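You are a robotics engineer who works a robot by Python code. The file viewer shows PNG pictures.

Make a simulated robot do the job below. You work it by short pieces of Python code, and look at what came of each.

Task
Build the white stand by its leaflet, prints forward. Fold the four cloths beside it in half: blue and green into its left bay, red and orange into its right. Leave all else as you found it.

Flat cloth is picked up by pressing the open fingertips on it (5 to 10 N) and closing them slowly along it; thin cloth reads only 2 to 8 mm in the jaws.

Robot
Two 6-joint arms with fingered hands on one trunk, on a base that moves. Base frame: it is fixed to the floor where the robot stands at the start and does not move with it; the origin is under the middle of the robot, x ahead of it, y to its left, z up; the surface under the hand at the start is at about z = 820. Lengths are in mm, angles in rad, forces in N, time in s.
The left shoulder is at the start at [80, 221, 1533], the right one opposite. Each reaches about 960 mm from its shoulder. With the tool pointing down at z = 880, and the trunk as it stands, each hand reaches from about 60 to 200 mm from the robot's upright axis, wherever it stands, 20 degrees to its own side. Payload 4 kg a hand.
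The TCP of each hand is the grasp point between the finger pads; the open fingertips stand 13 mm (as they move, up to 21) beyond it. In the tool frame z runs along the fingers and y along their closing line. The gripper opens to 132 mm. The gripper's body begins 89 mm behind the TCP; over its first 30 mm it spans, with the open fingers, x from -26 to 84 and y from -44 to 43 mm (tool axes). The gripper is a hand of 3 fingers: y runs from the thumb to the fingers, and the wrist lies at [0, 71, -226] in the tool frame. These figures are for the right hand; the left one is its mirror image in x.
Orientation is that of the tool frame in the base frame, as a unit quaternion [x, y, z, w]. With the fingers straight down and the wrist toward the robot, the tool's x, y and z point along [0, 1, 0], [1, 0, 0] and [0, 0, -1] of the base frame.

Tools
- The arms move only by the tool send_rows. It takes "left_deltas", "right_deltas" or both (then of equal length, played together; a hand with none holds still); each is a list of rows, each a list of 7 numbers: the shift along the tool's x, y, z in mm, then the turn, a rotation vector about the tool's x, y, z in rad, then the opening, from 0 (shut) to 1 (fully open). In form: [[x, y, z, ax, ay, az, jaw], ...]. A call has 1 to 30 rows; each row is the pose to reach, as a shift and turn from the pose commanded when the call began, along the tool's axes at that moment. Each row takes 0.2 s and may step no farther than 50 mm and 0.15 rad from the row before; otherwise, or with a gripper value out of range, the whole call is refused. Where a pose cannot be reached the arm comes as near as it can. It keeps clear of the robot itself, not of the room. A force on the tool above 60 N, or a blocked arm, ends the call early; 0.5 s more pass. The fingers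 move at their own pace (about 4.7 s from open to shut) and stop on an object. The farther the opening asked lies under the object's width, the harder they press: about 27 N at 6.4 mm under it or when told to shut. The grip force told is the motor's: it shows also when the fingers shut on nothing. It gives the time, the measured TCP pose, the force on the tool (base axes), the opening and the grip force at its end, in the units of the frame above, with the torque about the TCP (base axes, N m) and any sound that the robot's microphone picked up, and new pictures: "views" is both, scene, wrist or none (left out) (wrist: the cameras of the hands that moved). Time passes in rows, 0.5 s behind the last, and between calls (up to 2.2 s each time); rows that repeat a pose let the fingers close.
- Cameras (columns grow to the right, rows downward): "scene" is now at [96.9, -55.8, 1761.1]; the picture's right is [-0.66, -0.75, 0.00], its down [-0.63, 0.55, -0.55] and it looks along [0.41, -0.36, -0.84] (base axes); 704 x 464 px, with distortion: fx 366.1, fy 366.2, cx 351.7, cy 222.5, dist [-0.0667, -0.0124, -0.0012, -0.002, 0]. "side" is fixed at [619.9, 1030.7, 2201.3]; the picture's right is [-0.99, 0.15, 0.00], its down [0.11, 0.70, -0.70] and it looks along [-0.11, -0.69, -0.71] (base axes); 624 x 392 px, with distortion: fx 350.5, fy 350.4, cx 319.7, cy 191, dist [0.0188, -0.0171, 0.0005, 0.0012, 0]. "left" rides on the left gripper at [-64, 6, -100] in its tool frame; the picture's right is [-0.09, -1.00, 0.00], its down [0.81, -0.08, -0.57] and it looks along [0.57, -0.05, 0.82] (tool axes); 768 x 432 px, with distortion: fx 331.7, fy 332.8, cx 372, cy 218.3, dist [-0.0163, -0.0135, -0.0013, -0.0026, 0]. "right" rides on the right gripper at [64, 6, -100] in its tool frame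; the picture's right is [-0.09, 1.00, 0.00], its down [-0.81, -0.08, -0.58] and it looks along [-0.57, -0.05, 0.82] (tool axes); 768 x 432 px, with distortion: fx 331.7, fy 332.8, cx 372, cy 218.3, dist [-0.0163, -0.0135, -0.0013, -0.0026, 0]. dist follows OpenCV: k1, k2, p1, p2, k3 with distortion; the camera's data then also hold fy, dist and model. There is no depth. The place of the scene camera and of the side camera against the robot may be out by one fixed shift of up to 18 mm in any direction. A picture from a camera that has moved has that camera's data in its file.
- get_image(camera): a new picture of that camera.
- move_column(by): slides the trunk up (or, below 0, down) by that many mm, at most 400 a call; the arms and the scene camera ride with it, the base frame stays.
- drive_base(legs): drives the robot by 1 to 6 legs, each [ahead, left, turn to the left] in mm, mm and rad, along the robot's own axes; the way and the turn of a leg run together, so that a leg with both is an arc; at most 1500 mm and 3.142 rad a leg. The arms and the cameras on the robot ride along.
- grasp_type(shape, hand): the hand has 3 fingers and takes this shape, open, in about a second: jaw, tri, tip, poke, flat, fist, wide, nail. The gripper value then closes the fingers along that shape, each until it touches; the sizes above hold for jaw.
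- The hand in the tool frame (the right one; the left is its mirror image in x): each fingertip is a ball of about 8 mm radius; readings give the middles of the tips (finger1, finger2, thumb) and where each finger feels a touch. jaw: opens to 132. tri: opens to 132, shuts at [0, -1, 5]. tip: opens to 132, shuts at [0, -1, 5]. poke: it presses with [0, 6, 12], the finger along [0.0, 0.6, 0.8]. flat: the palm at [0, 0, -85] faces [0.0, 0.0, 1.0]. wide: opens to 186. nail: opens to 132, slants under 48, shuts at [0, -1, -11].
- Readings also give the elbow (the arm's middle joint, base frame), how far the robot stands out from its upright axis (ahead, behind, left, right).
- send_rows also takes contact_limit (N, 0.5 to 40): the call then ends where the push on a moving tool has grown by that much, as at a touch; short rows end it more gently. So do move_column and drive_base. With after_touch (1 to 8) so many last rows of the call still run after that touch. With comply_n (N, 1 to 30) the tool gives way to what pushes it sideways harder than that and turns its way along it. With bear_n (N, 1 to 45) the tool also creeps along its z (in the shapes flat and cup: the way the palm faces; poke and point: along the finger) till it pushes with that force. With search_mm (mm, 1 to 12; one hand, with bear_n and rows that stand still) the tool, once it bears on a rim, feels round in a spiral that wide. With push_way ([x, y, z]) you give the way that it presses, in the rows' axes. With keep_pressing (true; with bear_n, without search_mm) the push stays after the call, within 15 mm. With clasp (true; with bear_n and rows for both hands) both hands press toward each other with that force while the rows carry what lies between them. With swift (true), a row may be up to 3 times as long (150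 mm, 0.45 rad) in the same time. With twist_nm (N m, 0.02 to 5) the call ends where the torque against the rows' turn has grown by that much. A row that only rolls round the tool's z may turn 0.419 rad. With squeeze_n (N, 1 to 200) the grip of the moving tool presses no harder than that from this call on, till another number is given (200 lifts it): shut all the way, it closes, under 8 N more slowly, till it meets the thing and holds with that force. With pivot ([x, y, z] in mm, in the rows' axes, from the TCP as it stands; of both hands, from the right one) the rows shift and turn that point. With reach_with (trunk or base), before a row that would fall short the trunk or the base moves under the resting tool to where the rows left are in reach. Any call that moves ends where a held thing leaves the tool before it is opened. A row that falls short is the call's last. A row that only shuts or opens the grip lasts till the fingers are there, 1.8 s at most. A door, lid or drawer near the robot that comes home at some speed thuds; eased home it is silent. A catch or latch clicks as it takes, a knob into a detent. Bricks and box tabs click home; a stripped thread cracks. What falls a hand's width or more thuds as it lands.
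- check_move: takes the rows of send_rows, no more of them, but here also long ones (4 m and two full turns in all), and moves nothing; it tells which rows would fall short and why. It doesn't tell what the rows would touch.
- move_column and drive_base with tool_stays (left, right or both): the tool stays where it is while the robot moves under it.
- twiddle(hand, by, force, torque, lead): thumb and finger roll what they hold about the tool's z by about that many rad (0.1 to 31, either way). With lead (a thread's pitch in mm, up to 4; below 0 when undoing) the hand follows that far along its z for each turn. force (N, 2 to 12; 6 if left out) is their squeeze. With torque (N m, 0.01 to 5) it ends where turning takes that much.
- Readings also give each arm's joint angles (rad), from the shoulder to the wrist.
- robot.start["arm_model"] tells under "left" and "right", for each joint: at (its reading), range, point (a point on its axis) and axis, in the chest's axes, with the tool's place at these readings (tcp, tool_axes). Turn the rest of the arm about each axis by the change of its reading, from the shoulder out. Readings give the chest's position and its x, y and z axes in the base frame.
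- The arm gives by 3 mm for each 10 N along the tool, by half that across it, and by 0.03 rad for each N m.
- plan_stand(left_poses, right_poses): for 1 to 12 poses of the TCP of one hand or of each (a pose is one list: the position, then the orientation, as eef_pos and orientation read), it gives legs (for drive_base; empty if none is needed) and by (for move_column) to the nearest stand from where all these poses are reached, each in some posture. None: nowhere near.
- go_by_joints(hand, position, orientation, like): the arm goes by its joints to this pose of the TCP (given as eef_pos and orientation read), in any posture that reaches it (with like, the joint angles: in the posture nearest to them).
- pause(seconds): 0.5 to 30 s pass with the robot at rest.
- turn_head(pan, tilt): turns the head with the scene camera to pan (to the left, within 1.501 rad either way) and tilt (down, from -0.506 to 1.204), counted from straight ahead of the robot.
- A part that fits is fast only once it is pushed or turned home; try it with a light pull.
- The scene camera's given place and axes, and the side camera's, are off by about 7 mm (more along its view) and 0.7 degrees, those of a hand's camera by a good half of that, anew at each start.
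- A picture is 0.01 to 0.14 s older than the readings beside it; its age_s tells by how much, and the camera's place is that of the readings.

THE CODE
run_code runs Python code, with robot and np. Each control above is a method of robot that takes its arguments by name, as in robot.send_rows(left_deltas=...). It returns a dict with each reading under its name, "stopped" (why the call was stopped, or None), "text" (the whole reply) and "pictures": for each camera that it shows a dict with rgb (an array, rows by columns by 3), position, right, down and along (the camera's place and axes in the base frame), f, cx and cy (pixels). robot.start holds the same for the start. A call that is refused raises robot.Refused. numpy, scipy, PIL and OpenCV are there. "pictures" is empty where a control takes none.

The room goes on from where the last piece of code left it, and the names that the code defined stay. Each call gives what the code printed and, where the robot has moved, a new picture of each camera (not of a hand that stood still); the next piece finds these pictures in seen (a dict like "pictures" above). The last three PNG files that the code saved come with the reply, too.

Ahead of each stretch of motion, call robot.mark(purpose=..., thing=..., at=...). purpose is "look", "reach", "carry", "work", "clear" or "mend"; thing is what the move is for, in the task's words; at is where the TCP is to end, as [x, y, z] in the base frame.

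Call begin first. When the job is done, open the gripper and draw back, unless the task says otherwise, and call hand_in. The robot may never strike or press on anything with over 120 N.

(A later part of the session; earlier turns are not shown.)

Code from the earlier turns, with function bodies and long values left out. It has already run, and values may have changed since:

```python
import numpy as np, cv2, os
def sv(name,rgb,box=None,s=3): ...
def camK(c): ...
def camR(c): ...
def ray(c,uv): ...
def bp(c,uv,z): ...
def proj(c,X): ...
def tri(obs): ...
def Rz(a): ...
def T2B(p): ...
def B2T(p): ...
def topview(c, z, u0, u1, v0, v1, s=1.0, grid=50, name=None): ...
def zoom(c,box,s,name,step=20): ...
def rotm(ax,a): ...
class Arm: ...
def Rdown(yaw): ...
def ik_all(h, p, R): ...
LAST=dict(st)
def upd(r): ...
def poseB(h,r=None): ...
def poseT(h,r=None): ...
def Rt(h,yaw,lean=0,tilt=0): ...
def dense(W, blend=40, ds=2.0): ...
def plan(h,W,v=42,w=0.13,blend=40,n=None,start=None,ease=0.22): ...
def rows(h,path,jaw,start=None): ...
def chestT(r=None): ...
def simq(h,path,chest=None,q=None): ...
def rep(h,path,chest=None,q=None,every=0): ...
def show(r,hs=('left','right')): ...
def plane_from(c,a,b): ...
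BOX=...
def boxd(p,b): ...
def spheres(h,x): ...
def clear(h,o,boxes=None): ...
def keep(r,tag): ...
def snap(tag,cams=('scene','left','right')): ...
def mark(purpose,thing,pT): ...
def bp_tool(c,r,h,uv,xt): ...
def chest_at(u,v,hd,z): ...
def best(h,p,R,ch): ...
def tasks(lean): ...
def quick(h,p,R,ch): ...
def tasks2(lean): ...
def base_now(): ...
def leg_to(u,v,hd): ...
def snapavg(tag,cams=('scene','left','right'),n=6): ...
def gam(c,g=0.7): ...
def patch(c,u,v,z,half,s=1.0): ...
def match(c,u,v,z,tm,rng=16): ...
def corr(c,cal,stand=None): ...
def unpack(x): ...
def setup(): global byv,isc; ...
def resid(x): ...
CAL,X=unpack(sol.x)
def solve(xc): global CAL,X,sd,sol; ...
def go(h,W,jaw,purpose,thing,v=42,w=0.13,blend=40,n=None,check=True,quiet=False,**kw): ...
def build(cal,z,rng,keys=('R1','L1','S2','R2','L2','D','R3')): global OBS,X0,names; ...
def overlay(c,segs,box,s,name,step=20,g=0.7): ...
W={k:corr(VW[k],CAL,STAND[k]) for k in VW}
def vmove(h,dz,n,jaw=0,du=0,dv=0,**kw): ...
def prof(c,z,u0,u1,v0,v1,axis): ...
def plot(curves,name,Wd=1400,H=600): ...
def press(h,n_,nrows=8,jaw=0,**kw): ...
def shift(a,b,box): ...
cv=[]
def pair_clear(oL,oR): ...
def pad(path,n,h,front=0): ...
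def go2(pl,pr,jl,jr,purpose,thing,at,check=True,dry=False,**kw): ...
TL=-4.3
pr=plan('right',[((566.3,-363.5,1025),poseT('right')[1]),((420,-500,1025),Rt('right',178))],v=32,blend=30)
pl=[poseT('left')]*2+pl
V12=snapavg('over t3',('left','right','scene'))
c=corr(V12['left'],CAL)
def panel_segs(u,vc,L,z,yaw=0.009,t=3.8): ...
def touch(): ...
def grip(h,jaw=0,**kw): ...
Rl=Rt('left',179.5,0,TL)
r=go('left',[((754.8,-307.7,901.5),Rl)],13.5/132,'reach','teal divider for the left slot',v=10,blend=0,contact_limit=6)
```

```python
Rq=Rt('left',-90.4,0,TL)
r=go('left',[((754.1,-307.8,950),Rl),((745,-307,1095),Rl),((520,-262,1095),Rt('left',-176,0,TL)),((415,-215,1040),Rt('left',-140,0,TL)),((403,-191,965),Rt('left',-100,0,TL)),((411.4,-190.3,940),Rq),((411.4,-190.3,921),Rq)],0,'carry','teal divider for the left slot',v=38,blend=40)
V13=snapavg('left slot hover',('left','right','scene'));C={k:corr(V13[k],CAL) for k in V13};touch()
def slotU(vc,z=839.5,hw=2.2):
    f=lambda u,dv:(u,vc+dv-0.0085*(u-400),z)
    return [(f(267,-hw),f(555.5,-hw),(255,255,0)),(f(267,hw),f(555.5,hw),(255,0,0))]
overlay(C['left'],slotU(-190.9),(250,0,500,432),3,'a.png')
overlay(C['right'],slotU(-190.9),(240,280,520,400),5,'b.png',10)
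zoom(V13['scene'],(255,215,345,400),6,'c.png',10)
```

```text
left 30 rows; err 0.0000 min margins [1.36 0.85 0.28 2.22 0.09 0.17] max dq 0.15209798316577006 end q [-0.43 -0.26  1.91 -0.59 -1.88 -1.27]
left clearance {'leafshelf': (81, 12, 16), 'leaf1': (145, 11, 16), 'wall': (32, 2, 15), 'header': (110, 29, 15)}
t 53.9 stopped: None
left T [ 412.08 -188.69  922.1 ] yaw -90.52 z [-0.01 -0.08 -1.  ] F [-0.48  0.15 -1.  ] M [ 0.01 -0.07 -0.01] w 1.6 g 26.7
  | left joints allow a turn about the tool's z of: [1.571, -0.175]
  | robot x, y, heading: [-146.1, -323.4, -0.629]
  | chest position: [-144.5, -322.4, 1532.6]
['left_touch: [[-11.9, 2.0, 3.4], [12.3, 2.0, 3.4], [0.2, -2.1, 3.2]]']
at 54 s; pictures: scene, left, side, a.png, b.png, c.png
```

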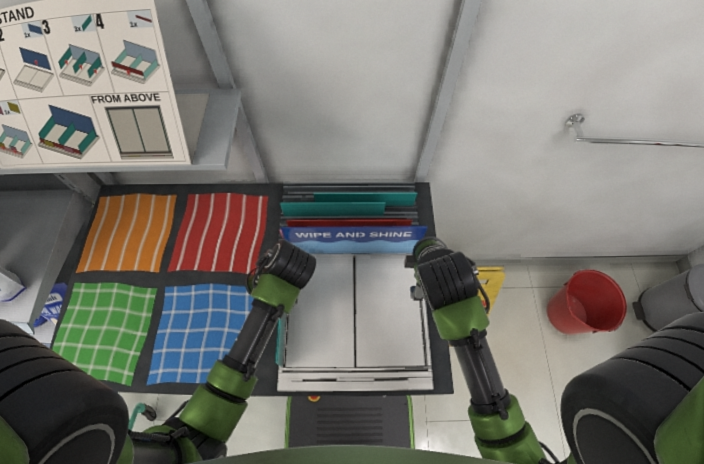

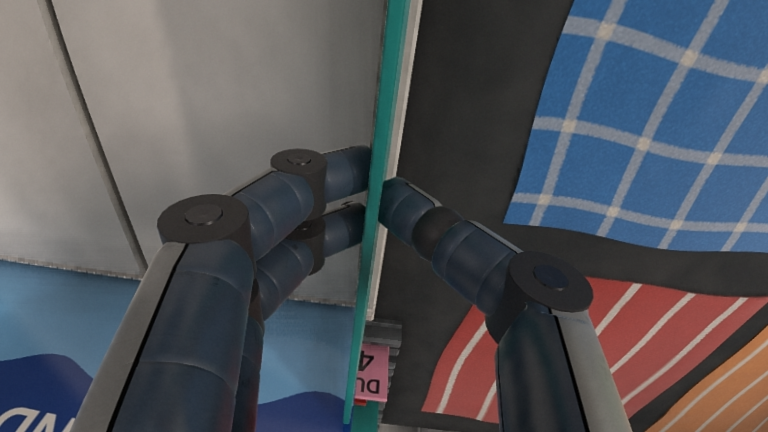

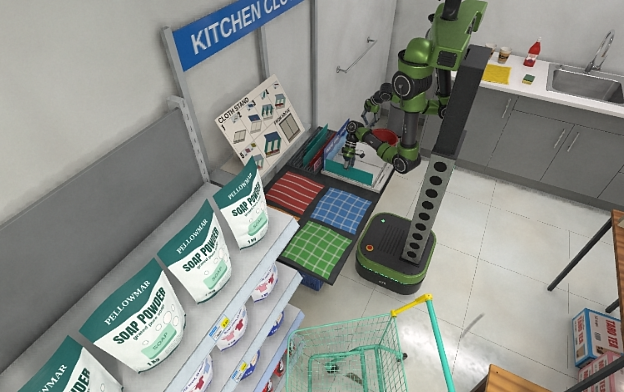

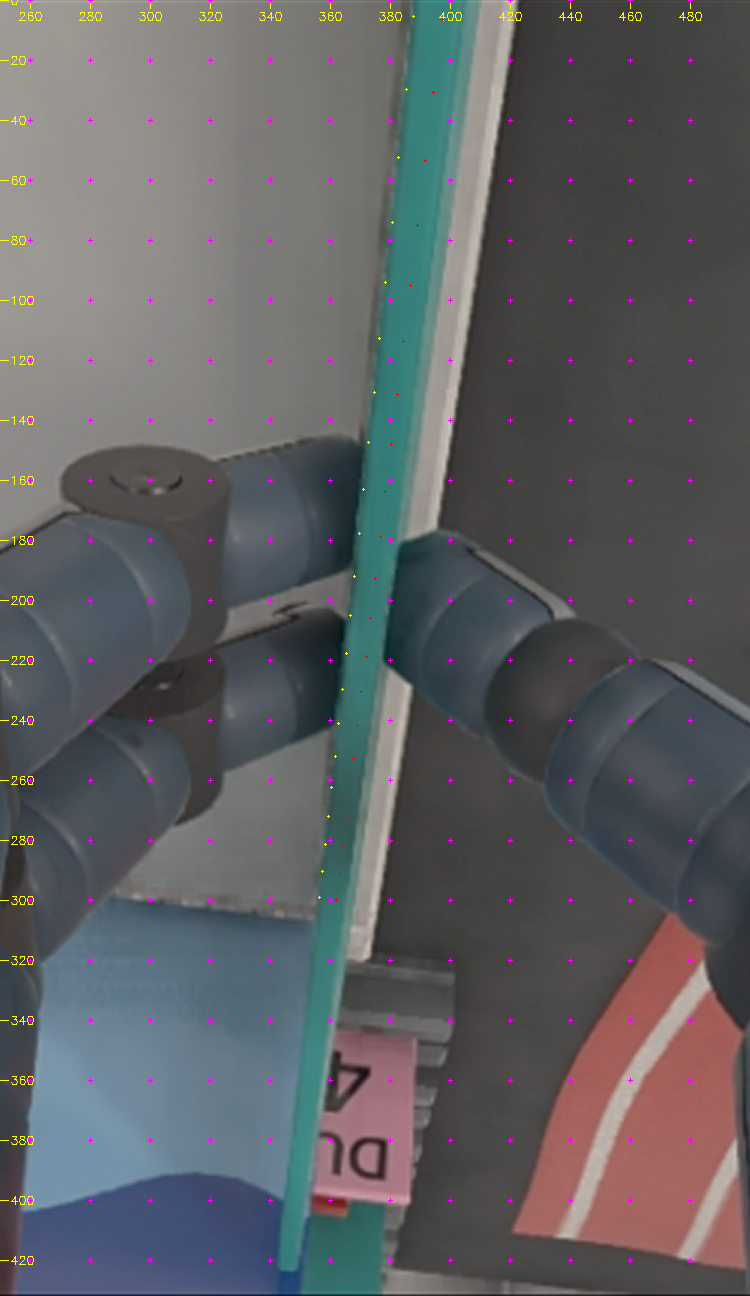

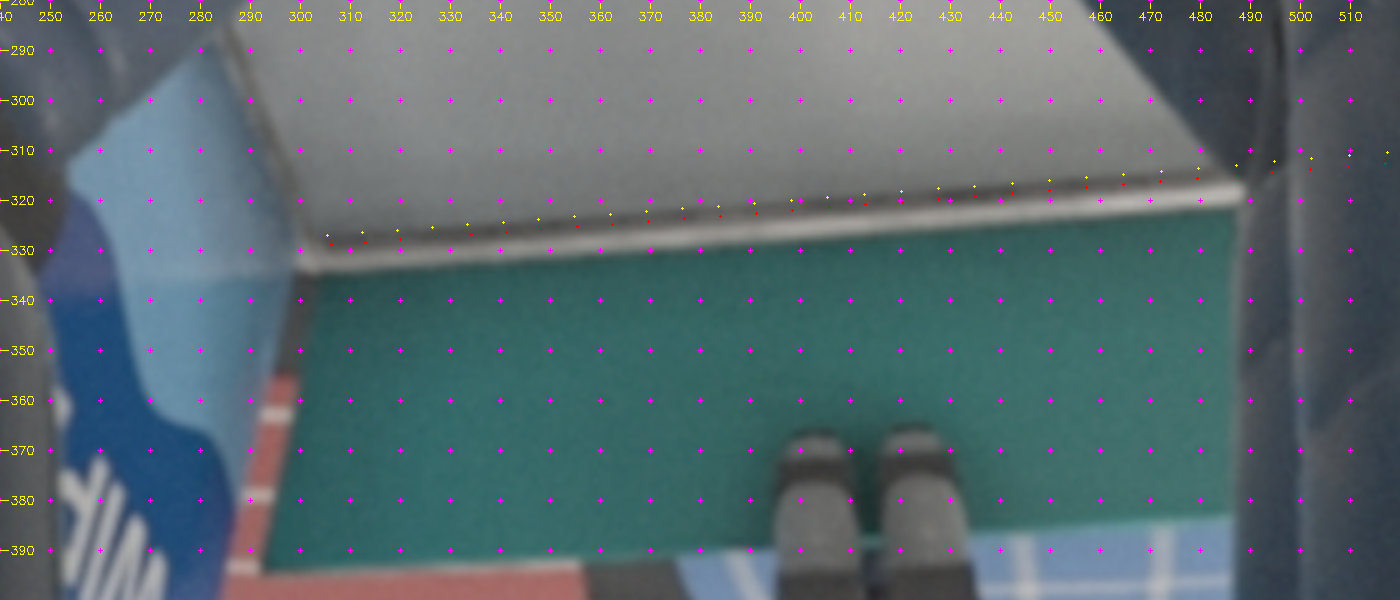

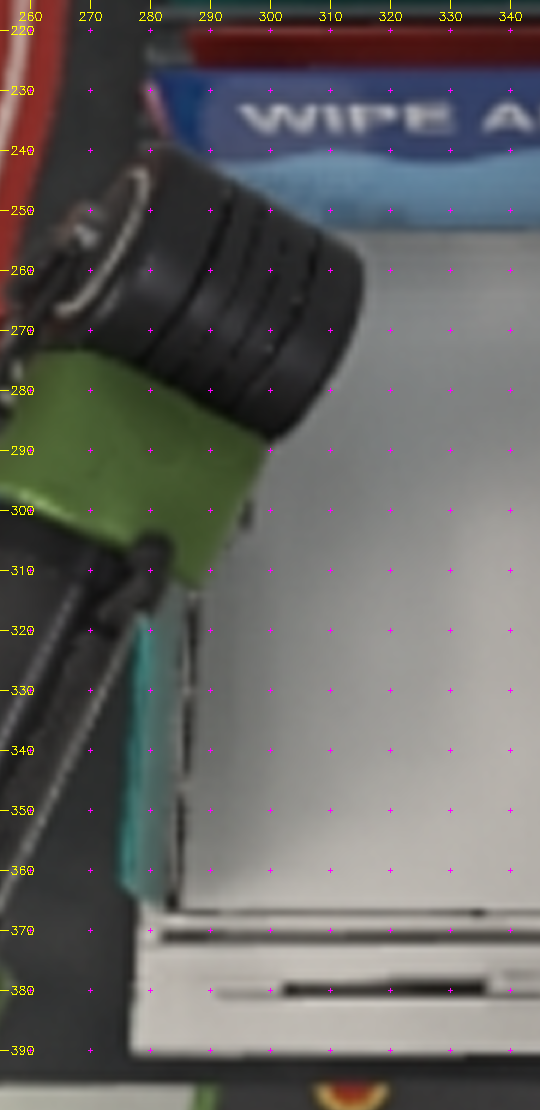

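```python
zb=LAST['left_eef_pos'][2]-74;zt=zb+84
print('R bottom near face',B2T(bp(C['right'],[(303.5,334.3),(486,321.4)],zb)))
print('R top far',B2T(bp(C['right'],[(292.3,395),(486,384)],zt)))
print('R slot near edge',B2T(bp(C['right'],[(304,327.6),(480,314.6)],839.5)))
print('L top edges',B2T(bp(C['left'],[(388,0),(405,0),(343,423),(349,423.5)],zt)))
print('L sliver',B2T(bp(C['left'],[(410,0),(392.5,120),(365,310)],zb)))
print('L base edge',B2T(bp(C['left'],[(422,0),(373.5,319.5)],839.5)))
print('S bottom',B2T(bp(C['scene'],[(282.3,366),(285,320)],zb)),'slot',B2T(bp(C['scene'],[(283.9,365),(287,320)],839.5)))
zoom(gam(V13['left']),(360,0,440,140),8,'a.png',10)
```

```text
R bottom near face [[ 557.74 -190.04  848.1 ]
 [ 310.21 -186.08  848.1 ]]
R top far [[ 555.85 -191.14  932.1 ]
 [ 332.13 -187.42  932.1 ]]
R slot near edge [[ 557.74 -193.24  839.5 ]
 [ 316.17 -190.07  839.5 ]]
L top edges [[ 352.12 -190.3   932.1 ]
 [ 351.75 -186.57  932.1 ]
 [ 556.32 -191.93  932.1 ]
 [ 556.06 -188.45  932.1 ]]
L sliver [[ 353.34 -183.12  848.1 ]
 [ 406.33 -184.2   848.1 ]
 [ 557.24 -186.64  848.1 ]]
L base edge [[ 352.97 -177.48  839.5 ]
 [ 578.43 -178.51  839.5 ]]
S bottom [[ 268.96 -187.76  848.1 ]
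 [ 379.32 -187.59  848.1 ]] slot [[ 272.11 -189.98  839.5 ]
 [ 381.16 -191.16  839.5 ]]
at 54 s; pictures: a.png
```

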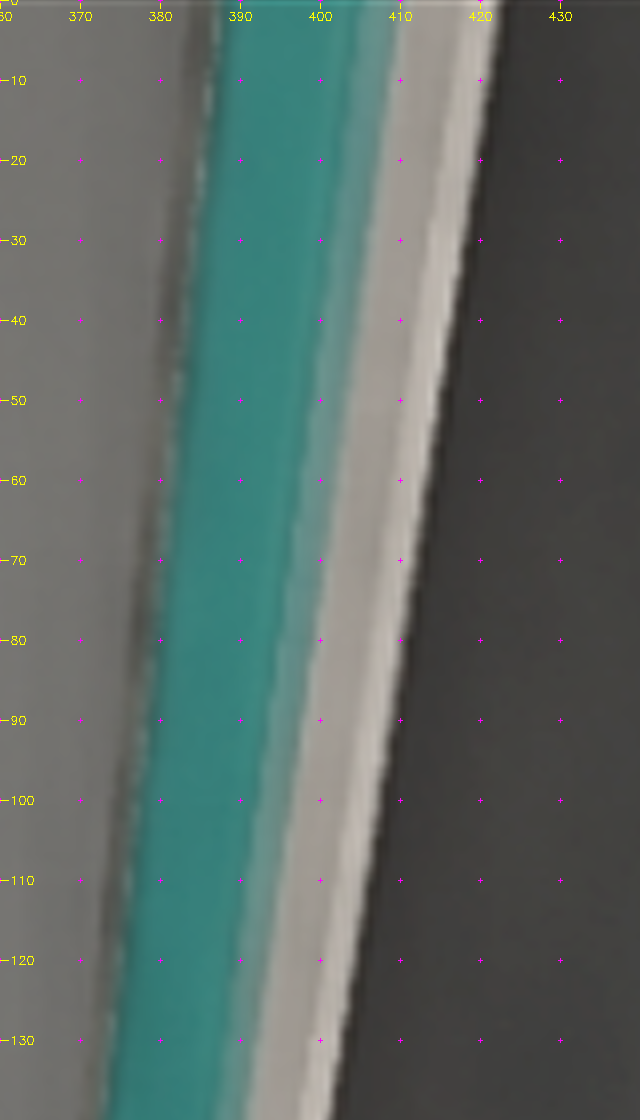

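```python
Rq=Rt('left',-90.45,0,-6.4)
r=go('left',[((410.9,-190.5,918),Rq)],0,'carry','teal divider for the left slot',v=4,w=0.02,blend=0,n=3)
V14=snapavg('left slot hover2',('left',));c=corr(V14['left'],CAL)
overlay(c,slotU(-190.9),(340,0,440,330),4,'a.png',10)
zb=LAST['left_eef_pos'][2]-74;zt=zb+84
print('L top edges',B2T(bp(c,[(388,0),(405,0),(343,423),(349,423.5)],zt)))
print('L sliver',B2T(bp(c,[(410,0),(392.5,120),(365,310)],zb)))
```

```text
left 3 rows; err 0.0001 min margins [1.46 0.89 0.65 2.28 0.13 1.72] max dq 0.013845324330674424 end q [-0.4  -0.26  1.91 -0.56 -1.85 -1.28]
left clearance {'header': (110, 0, 15)}
t 55.3 stopped: None
left T [ 410.88 -190.43  918.  ] yaw -90.57 z [ 0.   -0.11 -0.99] F [ 0.   0.  -0.6] M [ 0.03 -0.    0.01] w 1.6 g 26.7
  | left joints allow a turn about the tool's z of: [1.571, -0.175]
  | robot x, y, heading: [-146.1, -323.4, -0.629]
  | chest position: [-144.6, -322.3, 1532.6]
L top edges [[ 350.99 -191.66  928.  ]
 [ 350.63 -187.93  928.  ]
 [ 557.85 -193.5   928.  ]
 [ 557.31 -189.98  928.  ]]
L sliver [[ 352.73 -187.27  844.  ]
 [ 405.72 -188.38  844.  ]
 [ 557.84 -190.93  844.  ]]
at 55 s; pictures: scene, left, side, a.png
```

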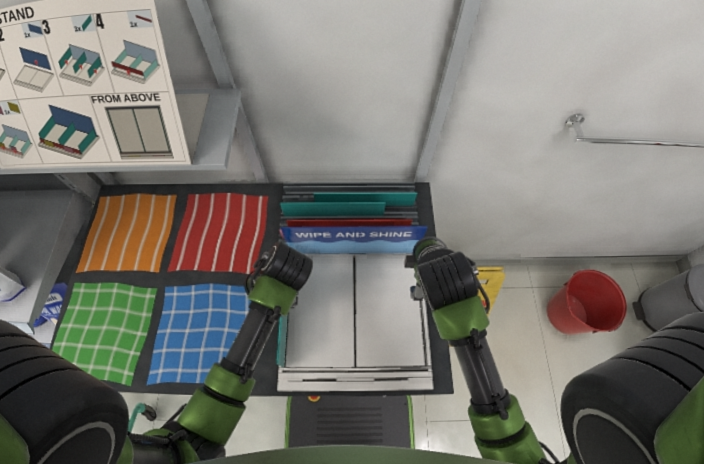

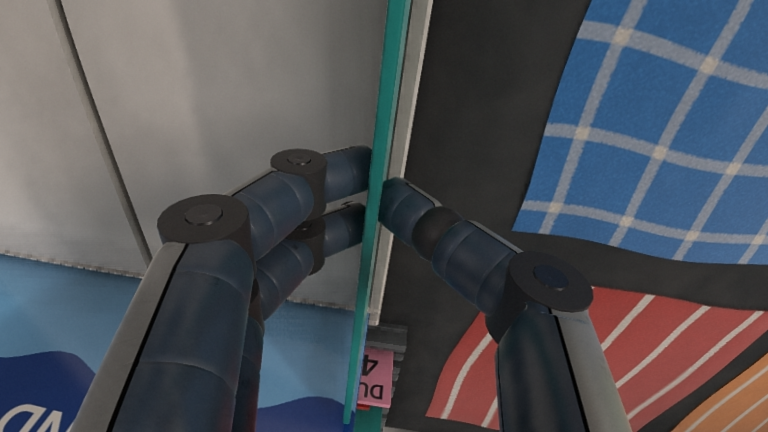

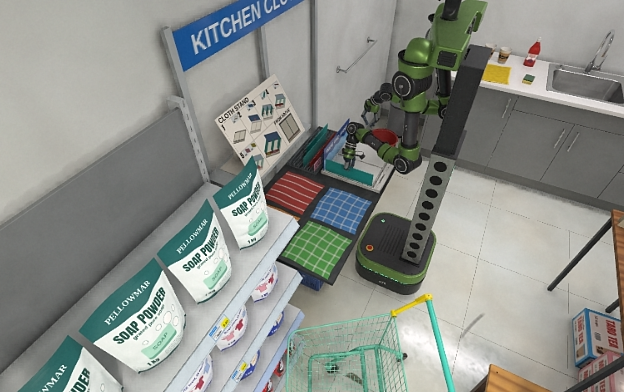

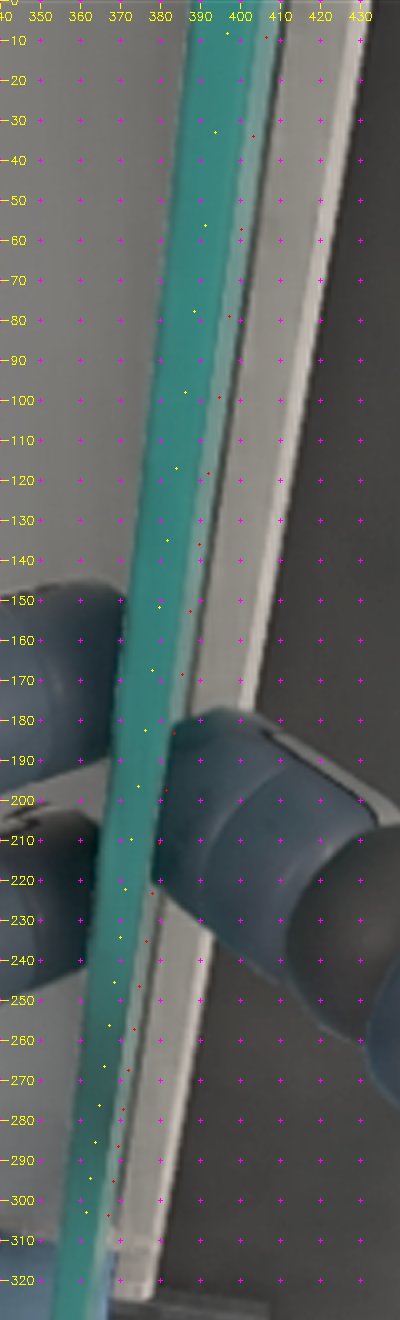

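```python
mark('work','teal divider into the left slot',(411,-190.5,899))
r=vmove('left',-27,10,contact_limit=9);touch()
V15=snapavg('left in',('right','scene'),n=4)
zoom(gam(V15['right']),(240,280,520,400),5,'b.png',10)
c=corr(V15['right'],CAL)
```

```text
t 57.3 stopped: stopped in row 8 (left hand): the force on the tool changed by as much as was asked; the commanded pose now lies on the row's line, as far along as the tool got
left T [ 411.95 -190.89  906.2 ] yaw -90.57 z [ 0.   -0.11 -0.99] F [-0.64  0.03 -0.9 ] M [-0.03 -0.11 -0.02] w 1.4 g 26.3
  | left joints allow a turn about the tool's z of: [1.571, -0.349]
  | robot x, y, heading: [-146.1, -323.4, -0.629]
  | chest position: [-144.5, -322.2, 1532.5]
  | stopped in row 8 (left hand): the force on the tool changed by as much as was asked; the commanded pose now lies on the row's line, as far along as the tool got
['left_touch: [[-12.7, 1.2, 3.5], [12.1, 2.0, 4.1], [0.1, -1.6, 4.4]]']
at 57 s; pictures: scene, left, side, b.png
```

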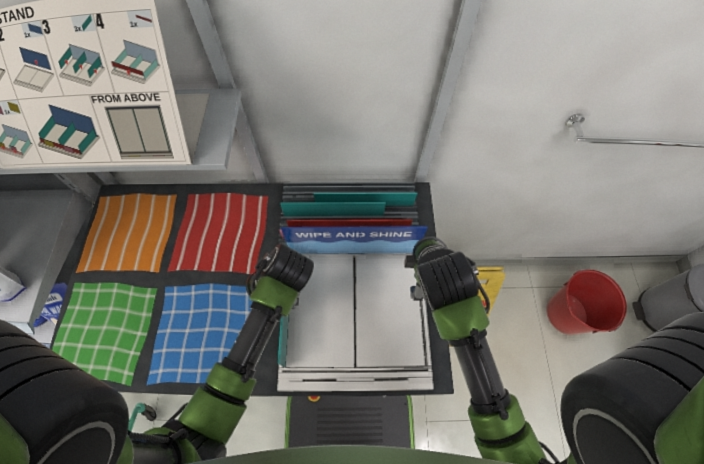

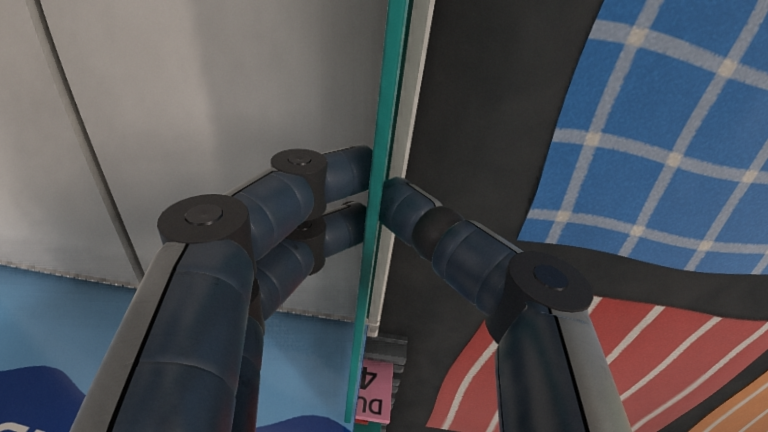

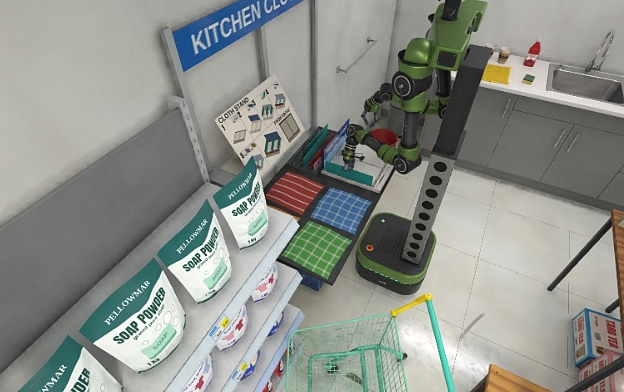

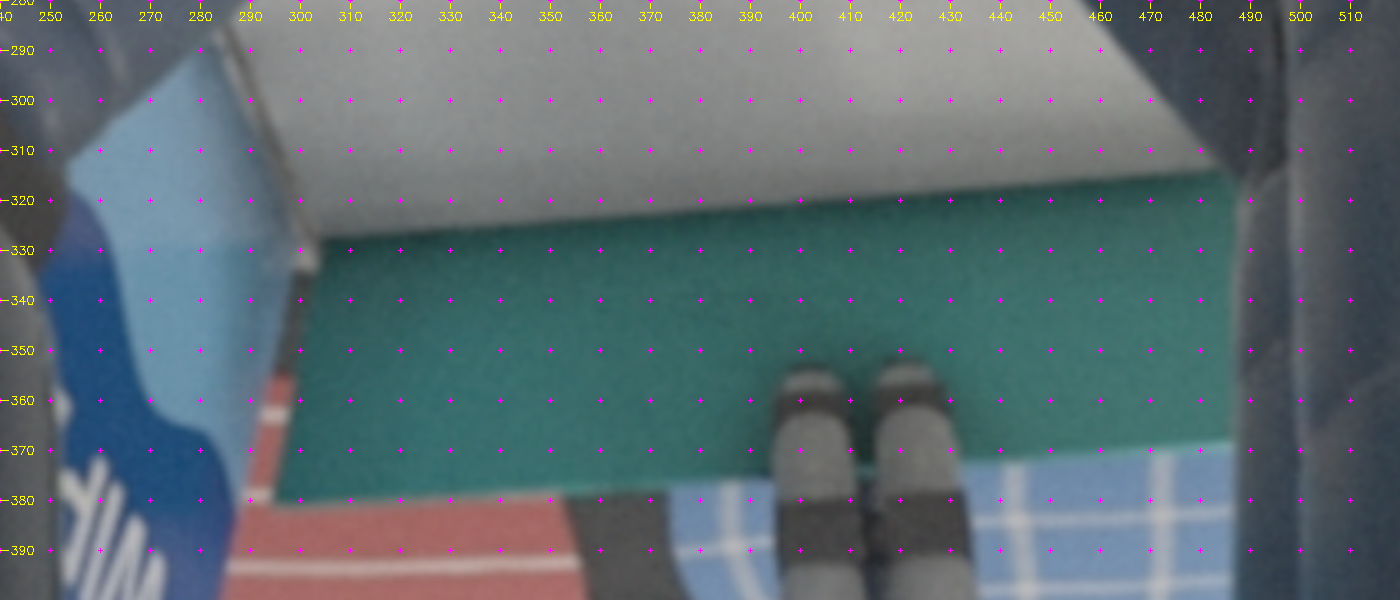

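```python
def bpv(c,uv,v):
    dd=B2T(ray(c,uv));o=B2T(c['position']);t=(v-o[1])/dd[:,1];return o+dd*t[:,None]
def bpu(c,uv,u):
    dd=B2T(ray(c,uv));o=B2T(c['position']);t=(u-o[0])/dd[:,0];return o+dd*t[:,None]
print(bpv(c,[(294.5,381)],-190.4),bpv(c,[(486,369)],-188.4))
def slide(h,du,dv,n,F,hold=3):
    p,R=poseT(h)
    rw=[[*map(float,R.T@(np.array([du,dv,0])*min(1,(i+1)/n))),0,0,0,0] for i in range(n+hold)]
    r=upd(robot.send_rows(**{h+'_deltas':rw},bear_n=F,push_way=[float(x) for x in R.T@np.array([0,0,-1.])]));show(r,(h,));return r
r=slide('left',-2.2,0,4,5,5)
V15=snapavg('left in',('right',),n=4)
zoom(gam(V15['right']),(240,280,520,400),5,'b.png',10)
```

```text
[[ 556.68 -190.4   914.77]] [[ 327.61 -188.4   915.18]]
t 59.2 stopped: None
left T [ 410.71 -191.05  900.  ] yaw -90.58 z [ 0.01 -0.11 -0.99] F [ 3.98 -0.2   3.4 ] M [ 0.01 -0.09  0.  ] w 1.6 g 26.7
  | left joints allow a turn about the tool's z of: [1.571, -0.349]
  | robot x, y, heading: [-146.1, -323.5, -0.629]
  | chest position: [-144.2, -322.9, 1532.7]
at 59 s; pictures: scene, left, side, b.png
```

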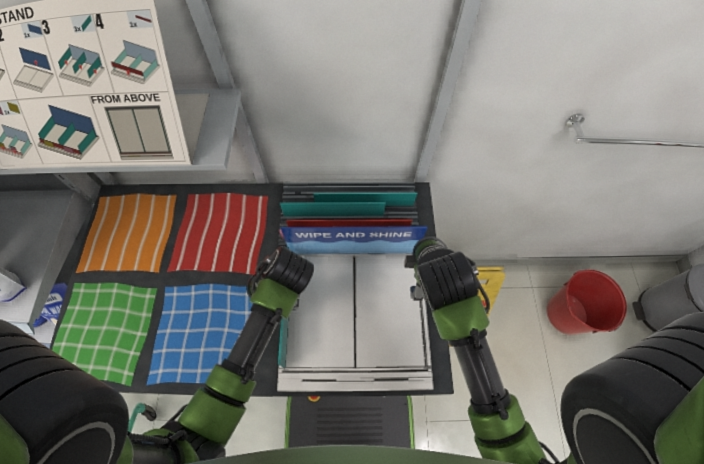

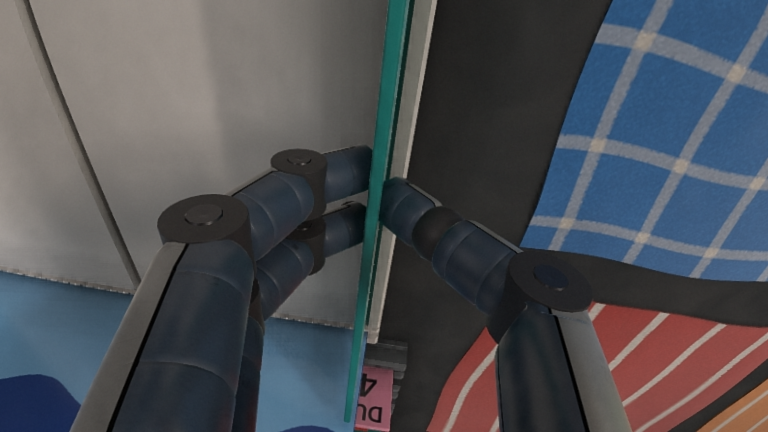

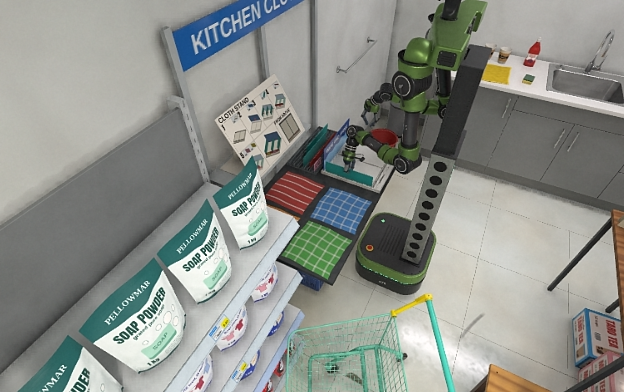

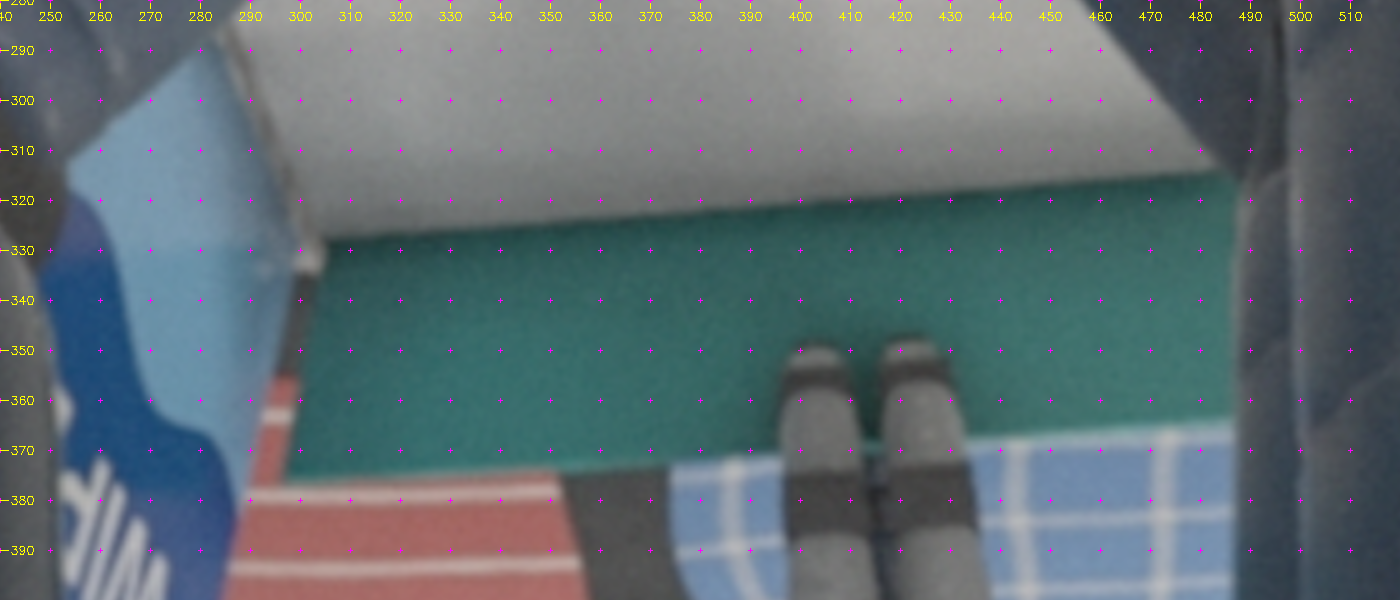

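```python
mark('work','press the left divider home',(411,-191,899))
r=slide('left',0.9,0,2,14,4)
def release(h,thing,jaw=14/132,up=0):
    p,R=poseT(h);F=max(0,B2T(LAST[h+'_ft_force'])[2]-1)
    d=R.T@np.array([0,0,F*0.4])
    mark('clear',thing,p)
    r=upd(robot.send_rows(**{h+'_deltas':[[*map(float,d*0.6),0,0,0,0],[*map(float,d),0,0,0,0],[*map(float,d),0,0,0,jaw],[*map(float,d),0,0,0,jaw],[*map(float,d),0,0,0,jaw],[*map(float,d),0,0,0,jaw]]}));show(r,(h,));touch();return r
if LAST['left_eef_pos'][2]>897.5: r=release('left','left divider')
```

```text
t 60.6 stopped: None
left T [ 410.78 -191.49  899.5 ] yaw -90.58 z [ 0.01 -0.11 -0.99] F [ 1.14 -0.04 12.5 ] M [ 0.06 -0.1  -0.01] w 1.6 g 27.0
  | left joints allow a turn about the tool's z of: [1.571, -0.349]
  | robot x, y, heading: [-146.1, -323.4, -0.629]
  | chest position: [-145.3, -322.3, 1532.7]
t 62.7 stopped: None
left T [ 409.35 -191.05  898.8 ] yaw -90.57 z [ 0.   -0.11 -0.99] F [0.  0.  0.1] M [ 0.01 -0.02 -0.01] w 15.1 g 0.0
  | left joints allow a turn about the tool's z of: [1.571, -0.349]
  | robot x, y, heading: [-146.1, -323.4, -0.629]
  | chest position: [-144.7, -322.3, 1532.6]
[]
at 63 s; pictures: scene, left, side
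```

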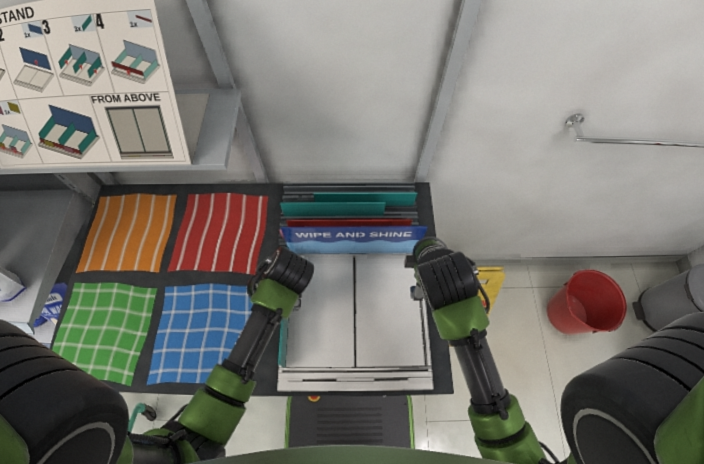

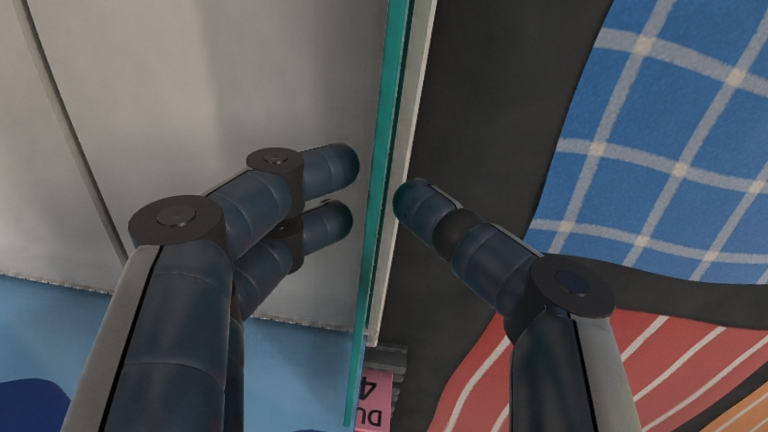

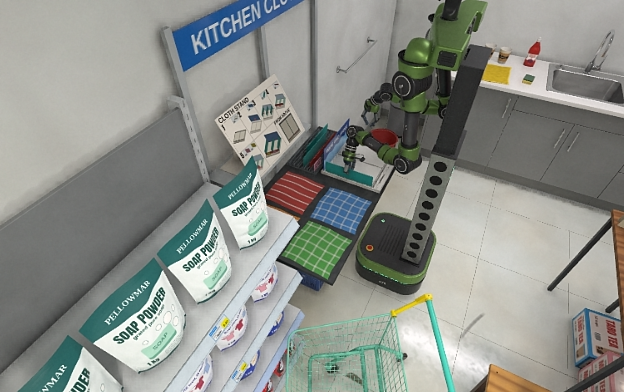

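```python
TR=-5.5
Rr=Rt('right',179.5,0,TR)
pl=plan('left',[((409.4,-191,940),poseT('left')[1]),((395,-90,1000),Rt('left',-135))],v=30,blend=30)
pr=plan('right',[((520,-465,1040),Rt('right',179)),((690,-402,1040),Rt('right',179.5,0,-3)),((719,-397.1,985),Rr),((719,-397.1,932),Rr)],v=40,blend=50)
r=go2(pl,pr,14/132,14/132,'reach','teal divider for the right slot',(719,-397.1,932))
V16=snapavg('over t2',('right','left','scene'),n=4)
c=corr(V16['right'],CAL)
overlay(c,panel_segs(717.6,-397.1,288,911),(250,0,500,432),3,'a.png')
```

```text
left 13 rows; err 0.0001 min margins [1.46 0.65 0.27 2.22 0.14 0.72] max dq 0.15800490531402134 end q [-0.07 -0.5   2.3  -0.53 -1.33 -2.28]
right 13 rows; err 0.0001 min margins [1.53 0.73 0.24 2.61 0.66 0.18] max dq 0.18941207240068691 end q [-0.32  0.49  1.03 -0.22 -0.95 -2.74]
left clearance {'header': (110, 0, 15)}
right clearance {'wall': (64, 10, 15), 'header': (56, 5, 19)}
between arms 152
t 65.9 stopped: None
left T [395.38 -89.6  999.7 ] yaw -134.69 z [ 0.  0. -1.] F [-0.34  0.13 -0.1 ] M [-0.03 -0.05 -0.02] w 15.1 g 0.1
right T [ 719.01 -397.13  931.2 ] yaw 179.26 z [-0.1 -0.  -1. ] F [0.32 0.24 0.7 ] M [-0.05  0.07  0.02] w 13.0 g 0.0
  | left joints allow a turn about the tool's z of: [0.524, -0.873]
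  | right joints allow a turn about the tool's z of: [1.222, -0.175]
  | robot x, y, heading: [-146.1, -323.4, -0.629]
  | chest position: [-143.0, -322.5, 1532.6]
at 66 s; pictures: scene, right, left, side, a.png
```

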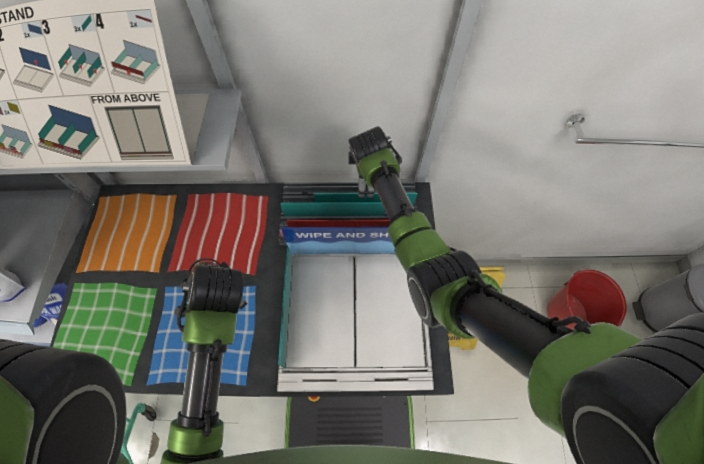

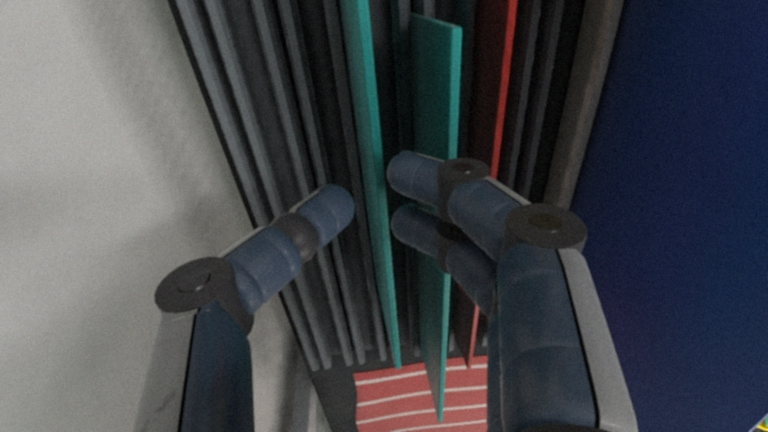

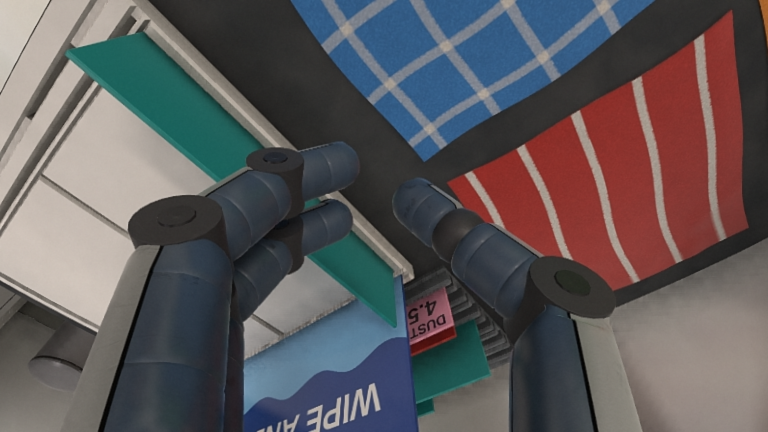

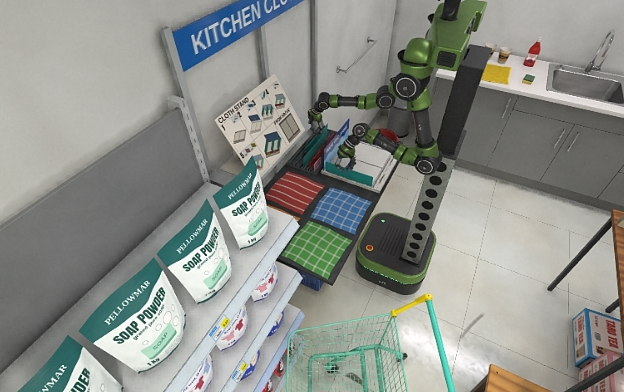

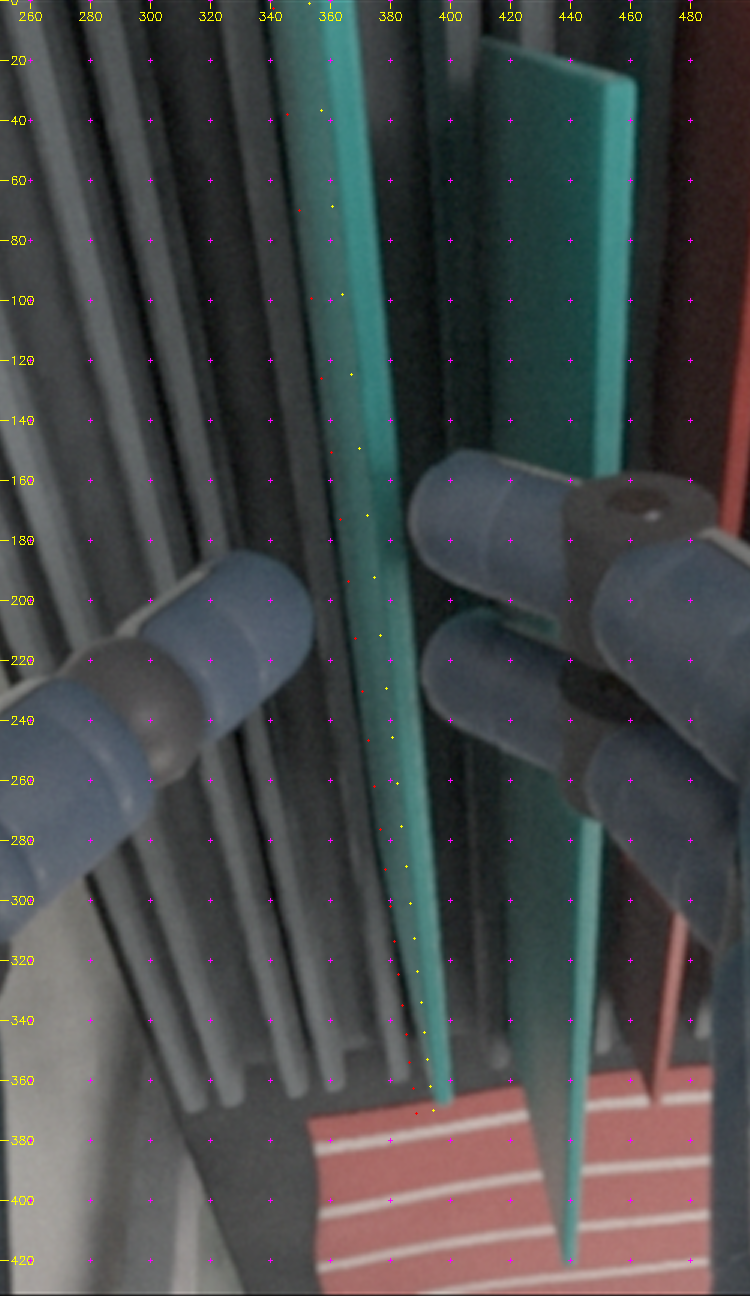

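```python
print('t2',B2T(bp(c,[(355.5,0),(367.3,0),(395,368.3),(400.5,368)],911)))
print('t1',B2T(bp(c,[(452,25),(462,27),(437.5,422.5),(442,422.5)],911)))
print('lip',B2T(bp(c,[(466.5,367.5),(470.5,367.5)],876)))
print('S t2',B2T(bp(corr(V16['scene'],CAL),[(312.7,192),(417,191.7)],911)))
r=go('right',[((715.6,-397.6,922),Rr),((715.6,-397.6,902),Rr)],14/132,'reach','teal divider for the right slot',v=10,blend=6,contact_limit=6);touch()
if not r['stopped']:
    grip('right');G2=poseT('right');print(LAST['right_fingertips'])
    V17=snapavg('t2 grip',('right',),n=4);c=corr(V17['right'],CAL)
    zoom(gam(c),(300,0,460,432),3,'a.png',10)
```

```text
t2 [[ 714.27 -461.86  911.  ]
 [ 710.59 -461.46  911.  ]
 [ 716.33 -255.19  911.  ]
 [ 712.63 -254.55  911.  ]]
t1 [[ 683.37 -451.49  911.  ]
 [ 679.95 -450.53  911.  ]
 [ 686.55 -164.29  911.  ]
 [ 682.71 -162.96  911.  ]]
lip [[ 651.73 -179.46  876.  ]
 [ 648.01 -178.42  876.  ]]
S t2 [[ 717.38 -252.    911.  ]
 [ 714.35 -541.38  911.  ]]
right 4 rows; err 0.0000 min margins [1.55 1.63 0.9  2.62 1.07 0.27] max dq 0.041188018173318075 end q [-0.32  0.49  0.94 -0.24 -0.86 -2.71]
right clearance {'wall': (66, 0, 15), 'header': (101, 1, 17)}
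t 67.5 stopped: None
right T [ 716.21 -397.19  903.5 ] yaw 179.77 z [-0.1  -0.   -0.99] F [ 1.69 -0.63  2.5 ] M [0.04 0.09 0.04] w 13.0 g 0.1
  | right joints allow a turn about the tool's z of: [1.047, -0.175]
  | robot x, y, heading: [-146.1, -323.4, -0.629]
  | chest position: [-143.0, -322.5, 1532.7]
['right_touch: [[10.9, 37.4, -3.3], [-11.7, 37.4, -5.3], -]']
t 69.5 stopped: None
right T [ 715.88 -397.92  902.8 ] yaw 179.77 z [-0.1  -0.   -0.99] F [0.04 0.28 0.1 ] M [-0.04  0.07 -0.01] w 1.6 g 27.6
  | right joints allow a turn about the tool's z of: [1.047, -0.175]
  | robot x, y, heading: [-146.1, -323.4, -0.629]
  | chest position: [-142.9, -322.6, 1532.6]
['right_touch: [[12.4, 0.9, 3.6], [-11.5, 1.5, 4.3], [0.3, -1.8, 3.2]]']
[[11.7, 6.1, 5.7], [-11.9, 6.8, 4.0], [0.0, -8.5, 3.1]]
at 70 s; pictures: scene, right, side, a.png
```

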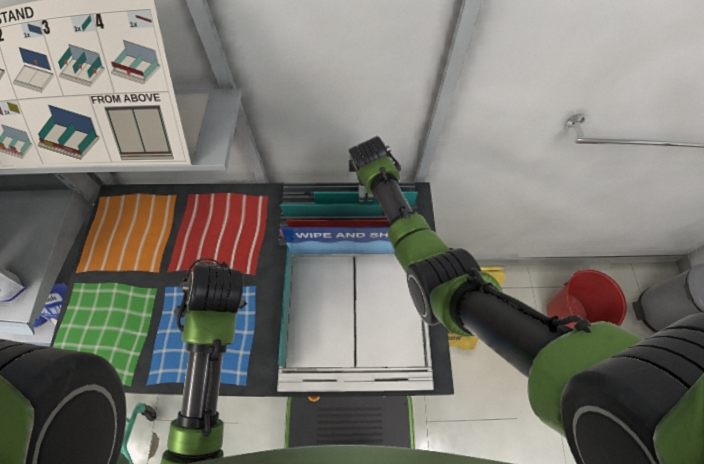

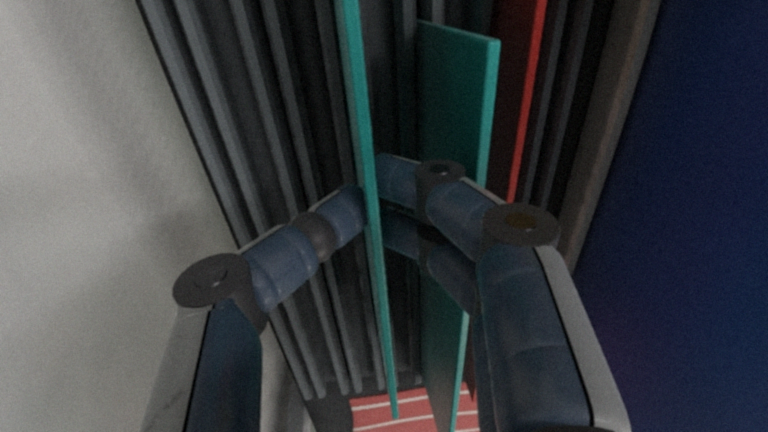

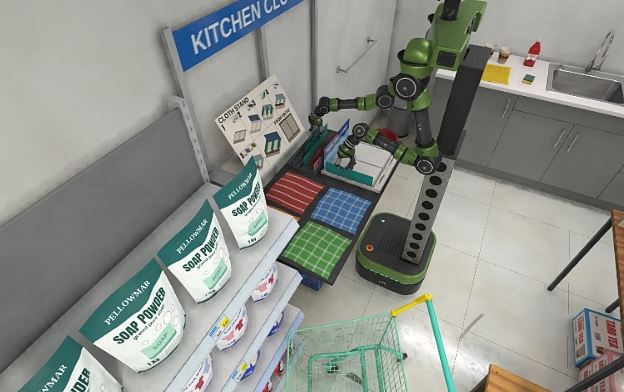

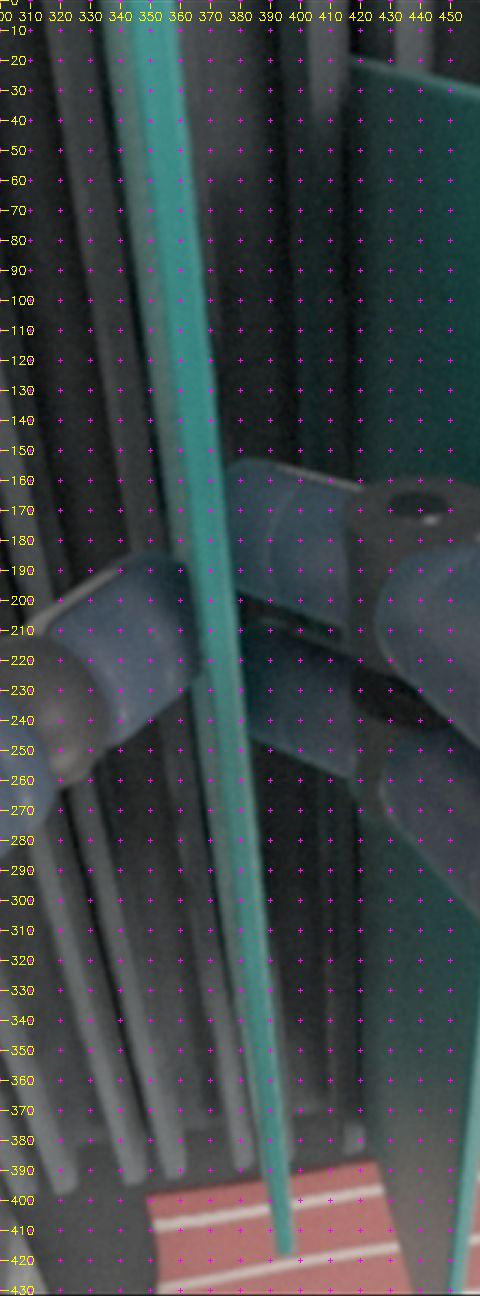

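```python
print(B2T(bp(c,[(394.5,418.7),(350,0)],911)))
Rq=Rt('right',89.6,0,-6.0)
r=go('right',[((715.9,-397.9,950),Rr),((710,-400,1095),Rr),((520,-455,1095),Rt('right',172,0,TR)),((418,-505,1040),Rt('right',138,0,TR)),((403,-535,965),Rt('right',99,0,-6)),((410.8,-535.8,942),Rq),((410.8,-535.8,922),Rq)],0,'carry','teal divider for the right slot',v=38,blend=40)
V18=snapavg('right slot hover',('right','scene','left'));C={k:corr(V18[k],CAL) for k in V18};touch()
overlay(C['right'],slotU(-535.3),(320,0,420,432),3.2,'a.png',10)
zoom(V18['scene'],(370,215,460,400),6,'c.png',10)
zoom(gam(V18['left']),(0,230,140,360),7,'b.png',10)
```

```text
[[ 717.   -249.02  911.  ]
 [ 714.39 -463.48  911.  ]]
right 28 rows; err 0.0000 min margins [1.48 0.82 0.27 2.25 0.16 0.16] max dq 0.1523414377928154 end q [-0.29 -0.29  1.95 -0.58 -1.8  -1.37]
right clearance {'wall': (67, 0, 15), 'header': (102, 1, 17)}
t 75.6 stopped: None
right T [ 410.3 -536.   922. ] yaw 89.69 z [ 0.    0.11 -0.99] F [ 0.46 -0.29 -0.1 ] M [0.07 0.09 0.02] w 1.6 g 26.6
  | right joints allow a turn about the tool's z of: [0.349, -1.396]
  | robot x, y, heading: [-146.1, -323.4, -0.629]
  | chest position: [-144.7, -322.0, 1532.6]
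['right_touch: [[11.0, 1.1, 4.4], [-12.6, 2.3, 3.7], [-0.4, -4.2, 4.5]]']
at 76 s; pictures: scene, right, side, a.png, c.png, b.png
```

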